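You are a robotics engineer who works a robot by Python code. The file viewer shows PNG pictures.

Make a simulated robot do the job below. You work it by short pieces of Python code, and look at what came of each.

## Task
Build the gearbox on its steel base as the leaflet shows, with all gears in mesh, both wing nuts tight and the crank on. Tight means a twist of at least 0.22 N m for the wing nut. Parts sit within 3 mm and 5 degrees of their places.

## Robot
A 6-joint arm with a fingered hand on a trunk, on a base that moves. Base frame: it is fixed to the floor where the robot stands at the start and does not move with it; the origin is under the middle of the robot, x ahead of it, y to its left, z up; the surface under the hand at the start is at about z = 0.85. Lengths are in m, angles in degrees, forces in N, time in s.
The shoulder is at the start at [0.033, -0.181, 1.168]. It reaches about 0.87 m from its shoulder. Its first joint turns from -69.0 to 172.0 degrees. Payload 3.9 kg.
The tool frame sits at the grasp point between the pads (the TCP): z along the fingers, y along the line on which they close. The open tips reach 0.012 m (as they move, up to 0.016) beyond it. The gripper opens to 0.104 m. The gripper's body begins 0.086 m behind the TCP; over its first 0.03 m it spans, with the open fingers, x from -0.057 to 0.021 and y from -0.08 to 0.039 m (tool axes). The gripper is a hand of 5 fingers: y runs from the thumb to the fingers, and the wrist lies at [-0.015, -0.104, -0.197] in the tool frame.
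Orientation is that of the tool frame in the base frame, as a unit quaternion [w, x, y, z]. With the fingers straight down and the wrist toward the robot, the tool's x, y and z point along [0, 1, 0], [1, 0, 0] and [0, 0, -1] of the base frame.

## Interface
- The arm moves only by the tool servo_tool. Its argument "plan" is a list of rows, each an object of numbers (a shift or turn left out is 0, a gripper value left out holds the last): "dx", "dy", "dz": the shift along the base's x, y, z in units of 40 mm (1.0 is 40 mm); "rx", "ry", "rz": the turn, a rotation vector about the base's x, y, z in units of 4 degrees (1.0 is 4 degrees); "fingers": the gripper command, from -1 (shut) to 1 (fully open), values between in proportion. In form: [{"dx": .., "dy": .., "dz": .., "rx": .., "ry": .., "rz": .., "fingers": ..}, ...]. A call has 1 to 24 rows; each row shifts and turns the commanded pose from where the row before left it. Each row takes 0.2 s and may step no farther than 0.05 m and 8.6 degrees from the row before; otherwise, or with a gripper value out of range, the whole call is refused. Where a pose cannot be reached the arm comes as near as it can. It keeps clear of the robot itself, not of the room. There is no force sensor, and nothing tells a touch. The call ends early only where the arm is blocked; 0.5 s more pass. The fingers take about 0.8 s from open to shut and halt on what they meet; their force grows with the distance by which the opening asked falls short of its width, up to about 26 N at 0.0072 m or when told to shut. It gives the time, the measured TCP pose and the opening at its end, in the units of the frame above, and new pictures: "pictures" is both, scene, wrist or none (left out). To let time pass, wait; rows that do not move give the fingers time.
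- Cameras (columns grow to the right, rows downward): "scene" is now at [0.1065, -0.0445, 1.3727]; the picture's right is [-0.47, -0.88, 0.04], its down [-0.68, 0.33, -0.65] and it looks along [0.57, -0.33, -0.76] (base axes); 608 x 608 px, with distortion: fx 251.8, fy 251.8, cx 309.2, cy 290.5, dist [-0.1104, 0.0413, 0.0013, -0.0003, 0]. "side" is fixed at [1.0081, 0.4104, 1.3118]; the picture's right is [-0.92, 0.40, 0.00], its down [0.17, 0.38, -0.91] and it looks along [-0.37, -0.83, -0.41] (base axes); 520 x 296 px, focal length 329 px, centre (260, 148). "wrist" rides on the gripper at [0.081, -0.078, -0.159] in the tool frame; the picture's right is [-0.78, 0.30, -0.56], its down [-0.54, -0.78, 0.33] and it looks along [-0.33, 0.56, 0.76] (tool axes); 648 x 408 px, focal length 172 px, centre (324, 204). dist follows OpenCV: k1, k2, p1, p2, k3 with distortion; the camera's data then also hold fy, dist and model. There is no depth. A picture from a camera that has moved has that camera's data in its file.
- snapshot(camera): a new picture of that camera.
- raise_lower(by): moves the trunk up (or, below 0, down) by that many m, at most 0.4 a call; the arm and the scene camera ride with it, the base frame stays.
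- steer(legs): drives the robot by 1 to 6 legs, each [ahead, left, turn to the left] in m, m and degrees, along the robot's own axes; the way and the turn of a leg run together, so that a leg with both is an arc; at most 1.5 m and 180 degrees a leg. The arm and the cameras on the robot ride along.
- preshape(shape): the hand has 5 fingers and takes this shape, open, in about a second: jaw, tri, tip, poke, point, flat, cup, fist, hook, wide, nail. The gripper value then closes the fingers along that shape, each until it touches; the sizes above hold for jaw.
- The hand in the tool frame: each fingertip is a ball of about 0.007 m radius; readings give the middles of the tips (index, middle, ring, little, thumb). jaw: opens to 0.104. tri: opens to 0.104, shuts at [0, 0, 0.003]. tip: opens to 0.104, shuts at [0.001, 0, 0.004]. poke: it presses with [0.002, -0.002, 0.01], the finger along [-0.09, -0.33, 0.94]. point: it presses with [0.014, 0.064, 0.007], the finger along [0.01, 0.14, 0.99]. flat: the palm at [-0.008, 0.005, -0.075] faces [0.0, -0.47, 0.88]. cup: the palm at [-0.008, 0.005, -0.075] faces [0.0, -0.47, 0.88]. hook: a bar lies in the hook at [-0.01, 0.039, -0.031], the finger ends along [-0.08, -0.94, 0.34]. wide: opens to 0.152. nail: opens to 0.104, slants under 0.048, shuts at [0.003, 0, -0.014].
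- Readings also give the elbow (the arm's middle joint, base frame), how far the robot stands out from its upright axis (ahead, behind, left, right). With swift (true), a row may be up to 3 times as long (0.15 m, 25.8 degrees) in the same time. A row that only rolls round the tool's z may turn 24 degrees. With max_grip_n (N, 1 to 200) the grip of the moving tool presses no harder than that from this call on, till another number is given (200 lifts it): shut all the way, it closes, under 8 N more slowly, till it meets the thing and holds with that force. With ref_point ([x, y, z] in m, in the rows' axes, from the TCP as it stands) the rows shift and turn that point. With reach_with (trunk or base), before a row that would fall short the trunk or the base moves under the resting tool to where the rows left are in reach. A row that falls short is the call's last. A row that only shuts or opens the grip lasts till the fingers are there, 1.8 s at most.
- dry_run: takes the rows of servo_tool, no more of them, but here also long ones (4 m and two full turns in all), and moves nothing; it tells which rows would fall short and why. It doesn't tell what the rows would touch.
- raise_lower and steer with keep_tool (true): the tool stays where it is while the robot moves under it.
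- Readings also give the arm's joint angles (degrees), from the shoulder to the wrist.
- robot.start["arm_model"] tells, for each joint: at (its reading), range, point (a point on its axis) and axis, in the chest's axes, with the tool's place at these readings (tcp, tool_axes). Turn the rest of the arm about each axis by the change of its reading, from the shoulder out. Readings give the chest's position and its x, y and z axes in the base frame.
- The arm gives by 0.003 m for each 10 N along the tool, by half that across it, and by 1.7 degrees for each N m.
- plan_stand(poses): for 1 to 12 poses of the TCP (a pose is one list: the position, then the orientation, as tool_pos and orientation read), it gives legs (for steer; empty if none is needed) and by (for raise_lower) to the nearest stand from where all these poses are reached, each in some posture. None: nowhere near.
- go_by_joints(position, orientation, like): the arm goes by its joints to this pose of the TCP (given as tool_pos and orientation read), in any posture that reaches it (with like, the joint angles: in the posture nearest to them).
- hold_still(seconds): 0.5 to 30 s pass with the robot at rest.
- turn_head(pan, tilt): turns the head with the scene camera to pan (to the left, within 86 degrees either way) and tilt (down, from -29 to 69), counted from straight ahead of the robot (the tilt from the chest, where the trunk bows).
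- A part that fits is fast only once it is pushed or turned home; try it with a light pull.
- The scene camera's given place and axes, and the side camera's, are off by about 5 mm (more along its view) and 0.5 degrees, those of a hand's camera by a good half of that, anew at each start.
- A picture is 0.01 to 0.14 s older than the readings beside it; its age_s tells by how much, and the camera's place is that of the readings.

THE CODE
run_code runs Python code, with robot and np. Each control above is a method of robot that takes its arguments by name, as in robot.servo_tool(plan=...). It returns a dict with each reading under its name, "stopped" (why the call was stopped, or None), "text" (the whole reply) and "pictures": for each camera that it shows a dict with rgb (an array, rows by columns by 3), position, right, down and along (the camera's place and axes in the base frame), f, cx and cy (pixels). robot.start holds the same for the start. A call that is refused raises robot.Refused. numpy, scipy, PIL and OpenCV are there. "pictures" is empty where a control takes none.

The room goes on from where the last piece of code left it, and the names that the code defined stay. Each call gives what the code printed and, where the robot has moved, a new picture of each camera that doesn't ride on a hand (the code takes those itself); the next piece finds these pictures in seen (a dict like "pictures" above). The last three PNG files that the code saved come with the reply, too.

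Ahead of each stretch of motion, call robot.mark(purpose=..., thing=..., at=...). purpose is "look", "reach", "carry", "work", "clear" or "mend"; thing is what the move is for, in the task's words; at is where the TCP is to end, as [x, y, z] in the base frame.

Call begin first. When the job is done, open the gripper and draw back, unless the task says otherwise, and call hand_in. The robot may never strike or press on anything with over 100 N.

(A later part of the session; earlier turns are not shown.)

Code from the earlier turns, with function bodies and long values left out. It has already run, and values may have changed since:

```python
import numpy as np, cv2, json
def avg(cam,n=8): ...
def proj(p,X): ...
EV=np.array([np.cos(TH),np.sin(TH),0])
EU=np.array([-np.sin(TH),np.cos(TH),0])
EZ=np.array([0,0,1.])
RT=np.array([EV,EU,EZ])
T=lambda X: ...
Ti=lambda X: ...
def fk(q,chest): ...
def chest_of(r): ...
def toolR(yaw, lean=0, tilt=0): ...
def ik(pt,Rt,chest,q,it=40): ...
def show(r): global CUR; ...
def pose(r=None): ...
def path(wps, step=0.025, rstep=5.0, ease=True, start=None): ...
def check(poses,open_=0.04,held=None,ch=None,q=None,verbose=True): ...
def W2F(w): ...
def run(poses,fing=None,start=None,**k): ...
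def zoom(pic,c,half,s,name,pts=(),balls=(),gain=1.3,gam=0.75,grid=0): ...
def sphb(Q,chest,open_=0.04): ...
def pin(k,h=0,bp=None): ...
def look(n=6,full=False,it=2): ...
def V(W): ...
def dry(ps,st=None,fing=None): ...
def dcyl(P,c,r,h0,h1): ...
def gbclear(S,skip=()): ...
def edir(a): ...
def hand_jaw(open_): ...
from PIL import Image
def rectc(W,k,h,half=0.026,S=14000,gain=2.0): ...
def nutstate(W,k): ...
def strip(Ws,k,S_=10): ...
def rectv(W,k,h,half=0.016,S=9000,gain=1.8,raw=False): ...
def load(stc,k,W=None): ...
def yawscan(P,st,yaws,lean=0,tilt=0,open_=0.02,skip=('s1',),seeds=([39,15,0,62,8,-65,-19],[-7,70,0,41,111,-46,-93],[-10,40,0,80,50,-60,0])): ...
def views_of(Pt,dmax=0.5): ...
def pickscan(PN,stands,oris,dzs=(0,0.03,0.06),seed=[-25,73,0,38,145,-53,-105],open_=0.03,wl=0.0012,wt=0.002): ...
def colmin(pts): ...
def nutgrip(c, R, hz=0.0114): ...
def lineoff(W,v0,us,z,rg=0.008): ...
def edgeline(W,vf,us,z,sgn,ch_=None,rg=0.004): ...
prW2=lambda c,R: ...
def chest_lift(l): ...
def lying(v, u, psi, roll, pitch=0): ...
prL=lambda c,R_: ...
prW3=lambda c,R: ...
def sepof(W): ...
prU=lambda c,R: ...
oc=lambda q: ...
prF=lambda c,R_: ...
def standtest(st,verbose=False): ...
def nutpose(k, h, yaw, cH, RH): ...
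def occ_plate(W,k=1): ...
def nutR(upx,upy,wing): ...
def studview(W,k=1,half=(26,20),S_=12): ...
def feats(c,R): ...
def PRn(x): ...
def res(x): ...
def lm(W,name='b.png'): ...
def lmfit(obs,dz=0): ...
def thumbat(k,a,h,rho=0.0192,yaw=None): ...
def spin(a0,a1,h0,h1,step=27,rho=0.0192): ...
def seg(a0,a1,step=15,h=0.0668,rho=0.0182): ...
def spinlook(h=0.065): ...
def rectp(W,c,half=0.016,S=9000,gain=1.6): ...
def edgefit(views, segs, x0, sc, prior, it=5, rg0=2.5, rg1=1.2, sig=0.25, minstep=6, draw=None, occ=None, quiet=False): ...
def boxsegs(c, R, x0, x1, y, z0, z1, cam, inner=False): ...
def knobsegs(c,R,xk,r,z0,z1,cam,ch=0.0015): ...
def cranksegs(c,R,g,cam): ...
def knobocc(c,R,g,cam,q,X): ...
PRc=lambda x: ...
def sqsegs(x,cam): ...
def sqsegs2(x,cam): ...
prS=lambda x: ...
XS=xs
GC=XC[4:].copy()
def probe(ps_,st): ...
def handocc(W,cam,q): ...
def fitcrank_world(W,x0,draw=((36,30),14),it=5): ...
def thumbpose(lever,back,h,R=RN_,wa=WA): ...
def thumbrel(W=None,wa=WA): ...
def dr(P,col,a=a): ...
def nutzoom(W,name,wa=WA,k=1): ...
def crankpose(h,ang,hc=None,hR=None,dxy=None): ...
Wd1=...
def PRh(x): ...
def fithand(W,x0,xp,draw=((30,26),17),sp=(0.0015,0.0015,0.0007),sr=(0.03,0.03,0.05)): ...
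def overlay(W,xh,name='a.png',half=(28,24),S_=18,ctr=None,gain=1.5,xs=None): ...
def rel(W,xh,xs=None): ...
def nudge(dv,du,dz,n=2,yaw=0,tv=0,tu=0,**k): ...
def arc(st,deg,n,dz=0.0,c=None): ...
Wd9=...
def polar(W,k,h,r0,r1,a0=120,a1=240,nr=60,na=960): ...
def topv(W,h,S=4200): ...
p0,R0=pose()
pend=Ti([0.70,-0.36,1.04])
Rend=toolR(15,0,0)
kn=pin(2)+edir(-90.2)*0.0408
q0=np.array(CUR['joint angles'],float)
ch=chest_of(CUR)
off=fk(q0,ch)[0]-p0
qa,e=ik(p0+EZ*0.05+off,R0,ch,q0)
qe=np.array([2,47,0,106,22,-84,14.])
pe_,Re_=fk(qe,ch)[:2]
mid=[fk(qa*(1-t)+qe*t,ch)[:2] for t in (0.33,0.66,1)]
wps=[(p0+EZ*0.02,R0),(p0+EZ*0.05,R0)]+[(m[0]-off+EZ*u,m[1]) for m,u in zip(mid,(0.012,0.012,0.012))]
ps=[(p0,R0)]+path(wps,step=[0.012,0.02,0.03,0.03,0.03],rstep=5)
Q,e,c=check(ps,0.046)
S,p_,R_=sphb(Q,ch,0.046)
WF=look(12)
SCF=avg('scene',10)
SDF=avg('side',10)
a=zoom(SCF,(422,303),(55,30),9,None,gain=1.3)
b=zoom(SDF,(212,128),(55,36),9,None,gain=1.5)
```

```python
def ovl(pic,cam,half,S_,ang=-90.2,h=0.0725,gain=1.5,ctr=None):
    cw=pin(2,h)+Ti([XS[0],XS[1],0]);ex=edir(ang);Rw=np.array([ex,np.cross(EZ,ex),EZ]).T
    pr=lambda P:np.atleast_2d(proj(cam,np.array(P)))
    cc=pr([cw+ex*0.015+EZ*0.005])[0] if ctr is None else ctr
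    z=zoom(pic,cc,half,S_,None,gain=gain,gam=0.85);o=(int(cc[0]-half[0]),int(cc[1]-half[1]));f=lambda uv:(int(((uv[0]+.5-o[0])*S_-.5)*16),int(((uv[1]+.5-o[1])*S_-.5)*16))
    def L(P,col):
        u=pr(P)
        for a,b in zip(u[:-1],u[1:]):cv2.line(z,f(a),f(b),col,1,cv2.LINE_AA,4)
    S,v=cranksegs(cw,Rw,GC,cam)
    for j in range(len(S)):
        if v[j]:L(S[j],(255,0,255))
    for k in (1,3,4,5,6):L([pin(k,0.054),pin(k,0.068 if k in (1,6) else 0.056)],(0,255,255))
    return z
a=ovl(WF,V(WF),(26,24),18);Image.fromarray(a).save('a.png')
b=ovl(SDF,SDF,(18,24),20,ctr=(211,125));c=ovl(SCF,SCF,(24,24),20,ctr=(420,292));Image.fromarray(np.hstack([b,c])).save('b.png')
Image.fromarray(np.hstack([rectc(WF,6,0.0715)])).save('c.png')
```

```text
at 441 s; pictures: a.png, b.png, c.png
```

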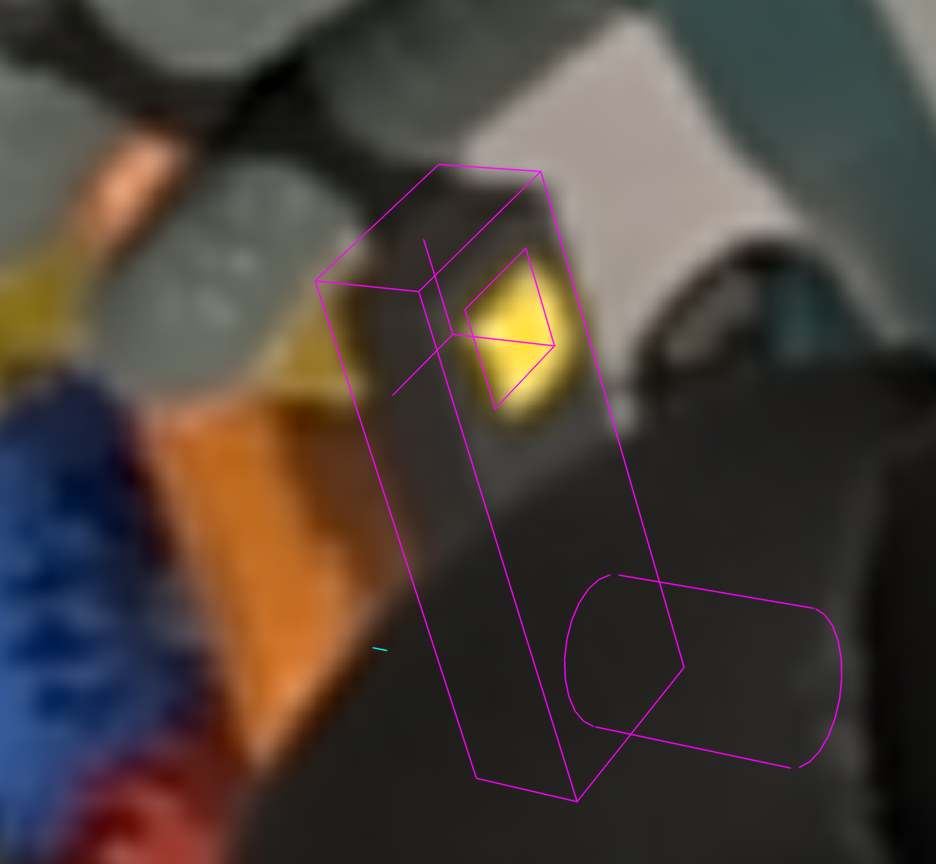

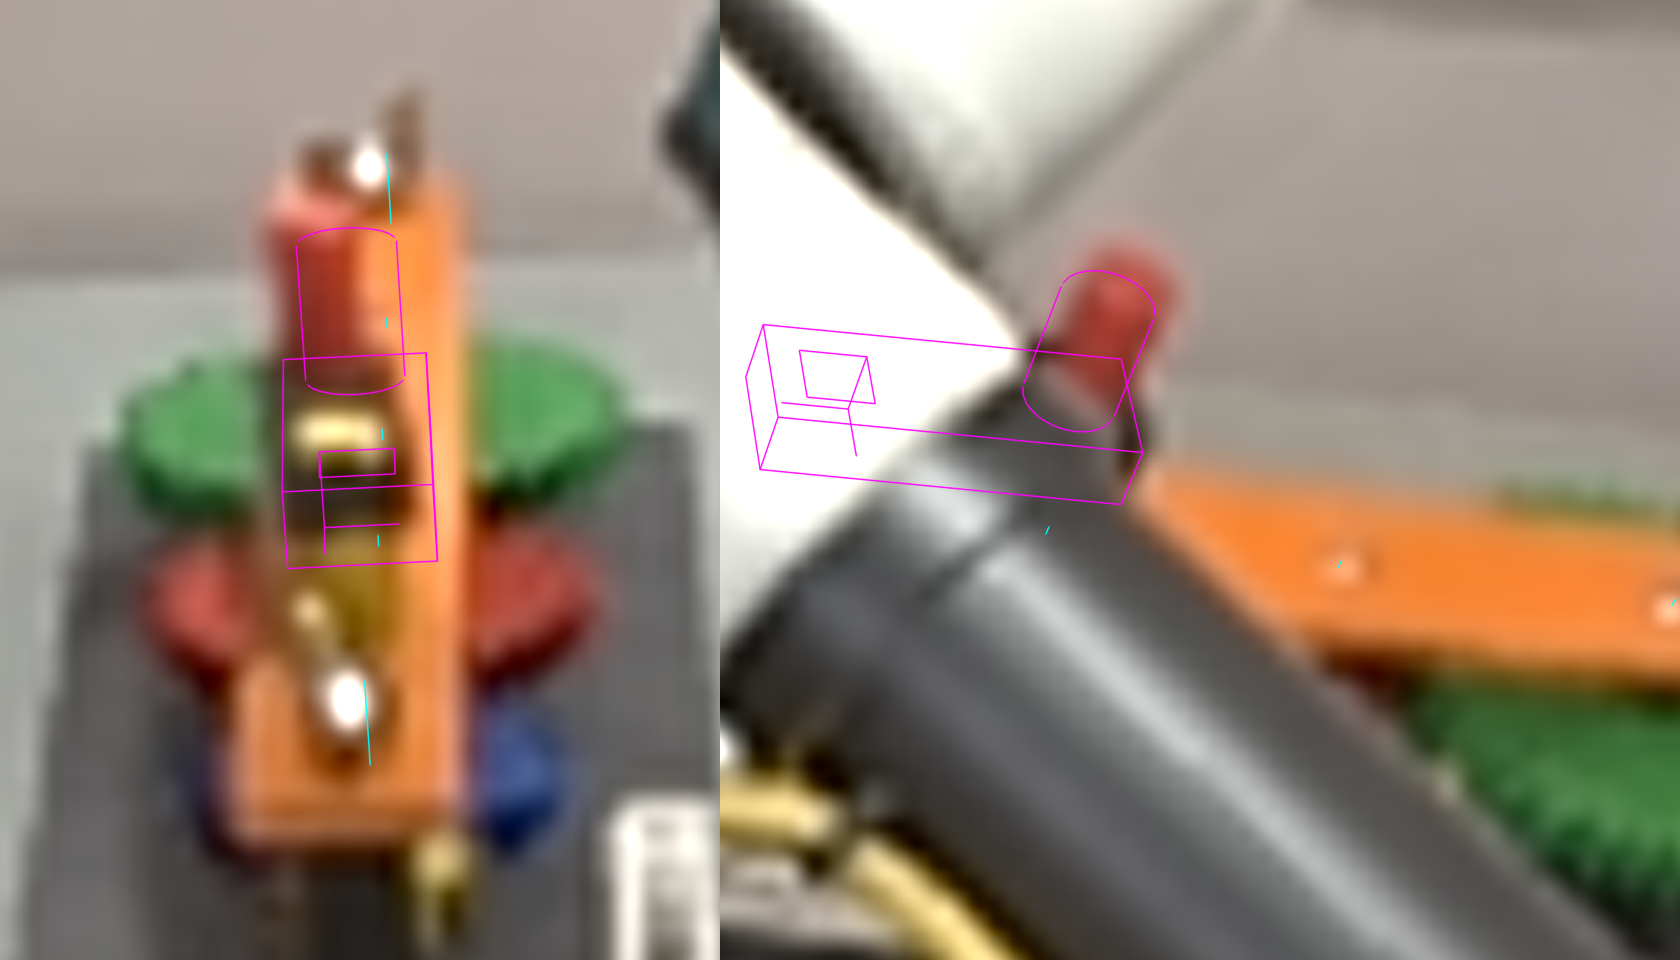

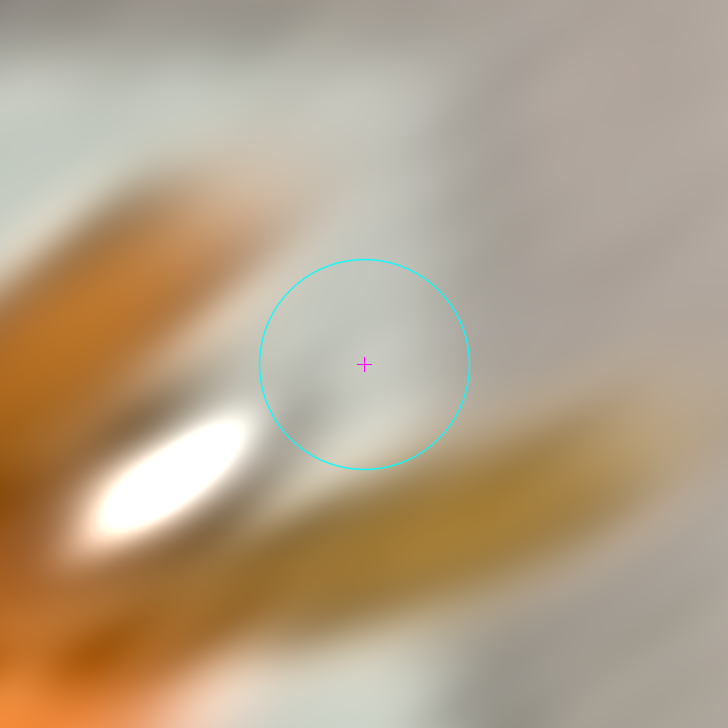

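```python
ea=(pin(6)-pin(1));ea/=np.linalg.norm(ea);eb=np.cross(EZ,ea)
def model_lines(ang=-90.2,h=0.0725):
    Ls=[]
    A=pin(1)-ea*0.0155;B=pin(6)+ea*0.0155;hw=0.017
    for hh in (0.054,0.048):
        Ls.append(([A+eb*hw+EZ*hh,B+eb*hw+EZ*hh,B-eb*hw+EZ*hh,A-eb*hw+EZ*hh,A+eb*hw+EZ*hh],(0,255,255)))
    Ls.append(([pin(5,0.035)+edir(a)*0.0475 for a in range(0,361,8)],(255,255,255)))
    Ls.append(([pin(4,0.023)+edir(a)*0.040 for a in range(0,361,8)],(255,255,255)))
    return Ls
def ovl2(pic,cam,half,S_,ctr,shift=(0,0),ang=-90.2,h=0.0725,gain=1.4):
    cw=pin(2,h)+Ti([XS[0],XS[1],0]);ex=edir(ang);Rw=np.array([ex,np.cross(EZ,ex),EZ]).T
    z=zoom(pic,ctr,half,S_,None,gain=gain,gam=0.85);o=(int(ctr[0]-half[0]),int(ctr[1]-half[1]));f=lambda uv:(int(((uv[0]+shift[0]+.5-o[0])*S_-.5)*16),int(((uv[1]+shift[1]+.5-o[1])*S_-.5)*16))
    def L(P,col):
        u=np.atleast_2d(proj(cam,np.array(P)))
        for a,b in zip(u[:-1],u[1:]):cv2.line(z,f(a),f(b),col,1,cv2.LINE_AA,4)
    S,v=cranksegs(cw,Rw,GC,cam)
    for j in range(len(S)):
        if v[j] and not 12<=j<24:L(S[j],(255,0,255))
    xs=XS.copy();xs[2]=np.radians(ang);S,v=sqsegs(xs,cam)
    for j in range(12,len(S)):L(S[j],(0,0,255))
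    for P,c in model_lines():L(P,c)
    return z
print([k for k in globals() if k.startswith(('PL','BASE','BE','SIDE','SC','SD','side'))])
Image.fromarray(np.hstack([ovl2(SDF,SDF,(22,28),16,(212,132)),ovl2(SDF,SDF,(22,28),16,(212,132),shift=(-1,-1.2))])).save('a.png')
Image.fromarray(ovl2(SCF,SCF,(40,22),16,(435,298))).save('b.png')
Image.fromarray(ovl2(WF,V(WF),(40,40),12,(342,222))).save('c.png')
```

```text
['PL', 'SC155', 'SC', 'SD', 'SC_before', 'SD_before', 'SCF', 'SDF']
at 441 s; pictures: a.png, b.png, c.png
```

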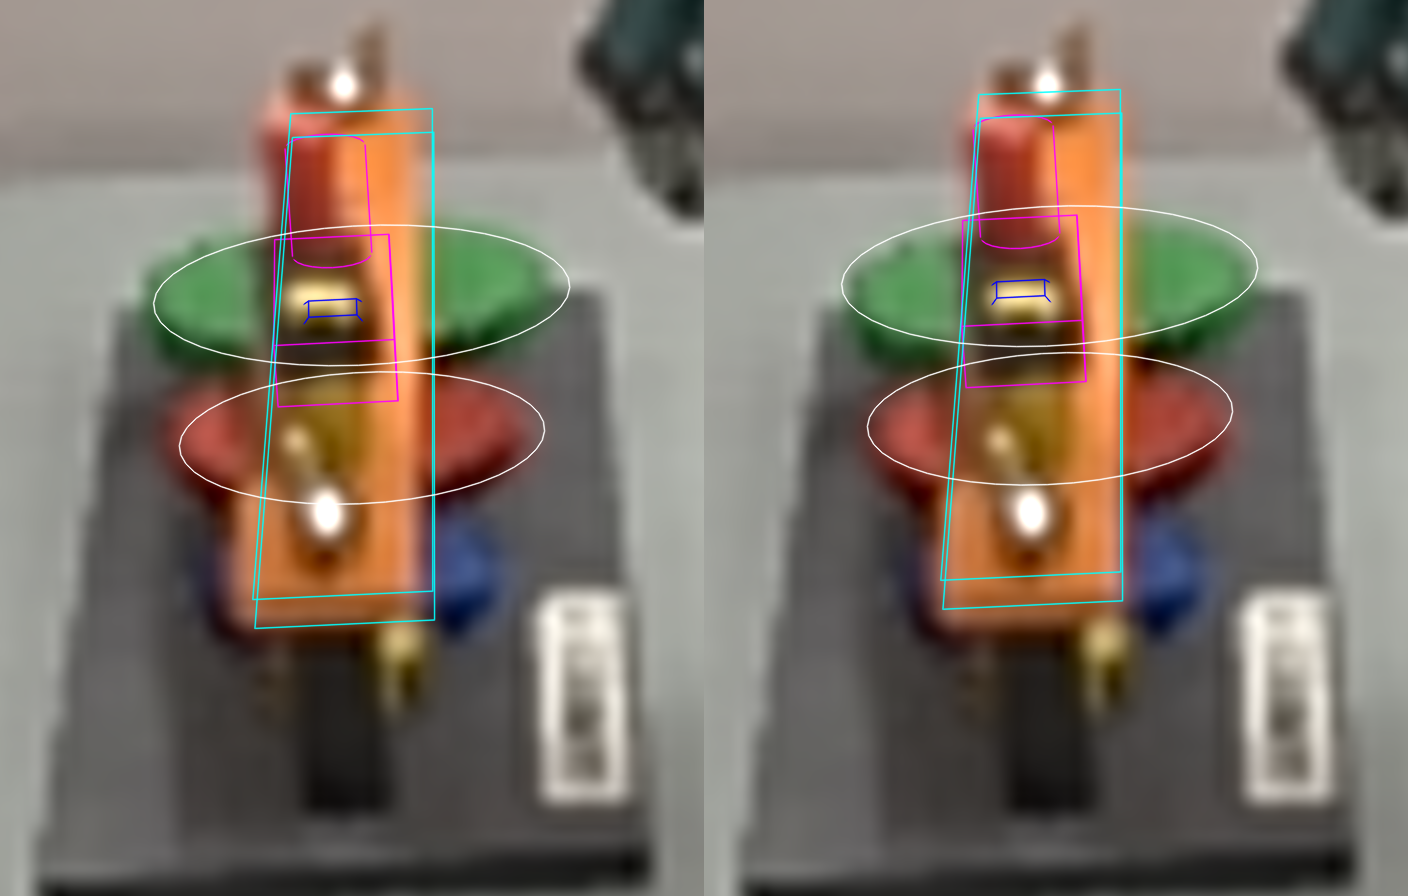

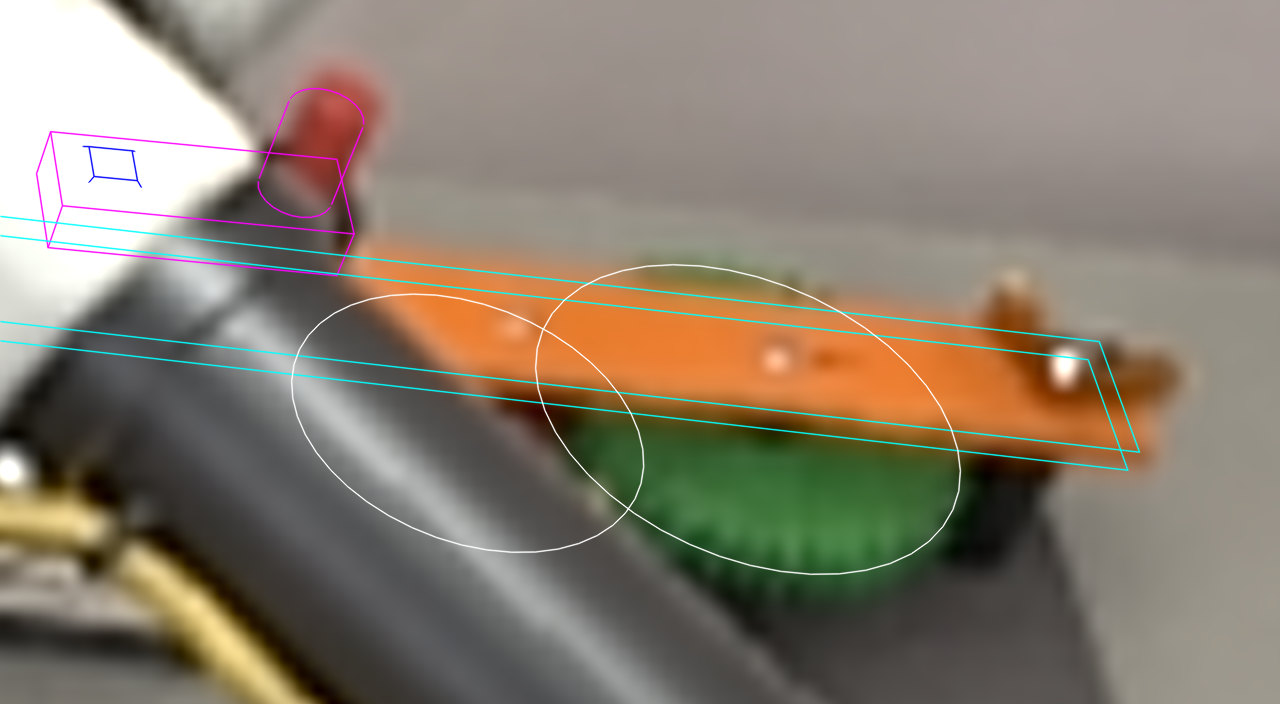

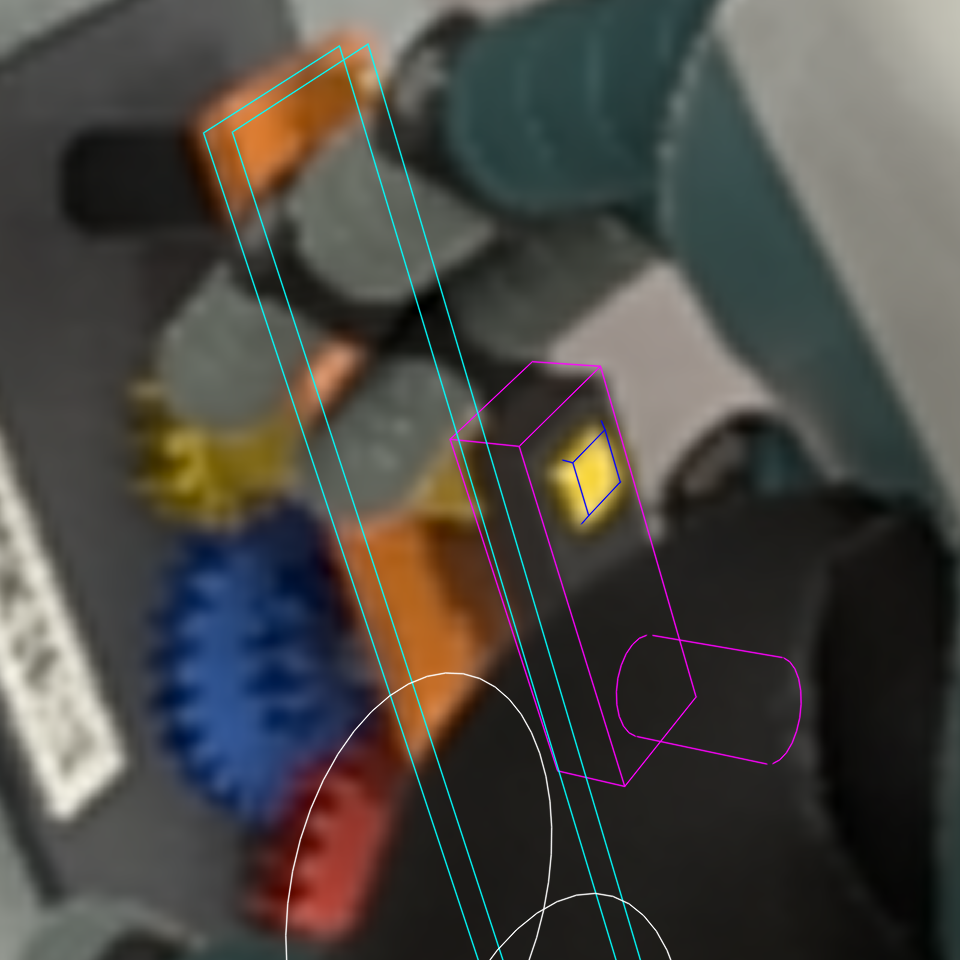

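Request:
hand_in()

```text
Handed in.
```

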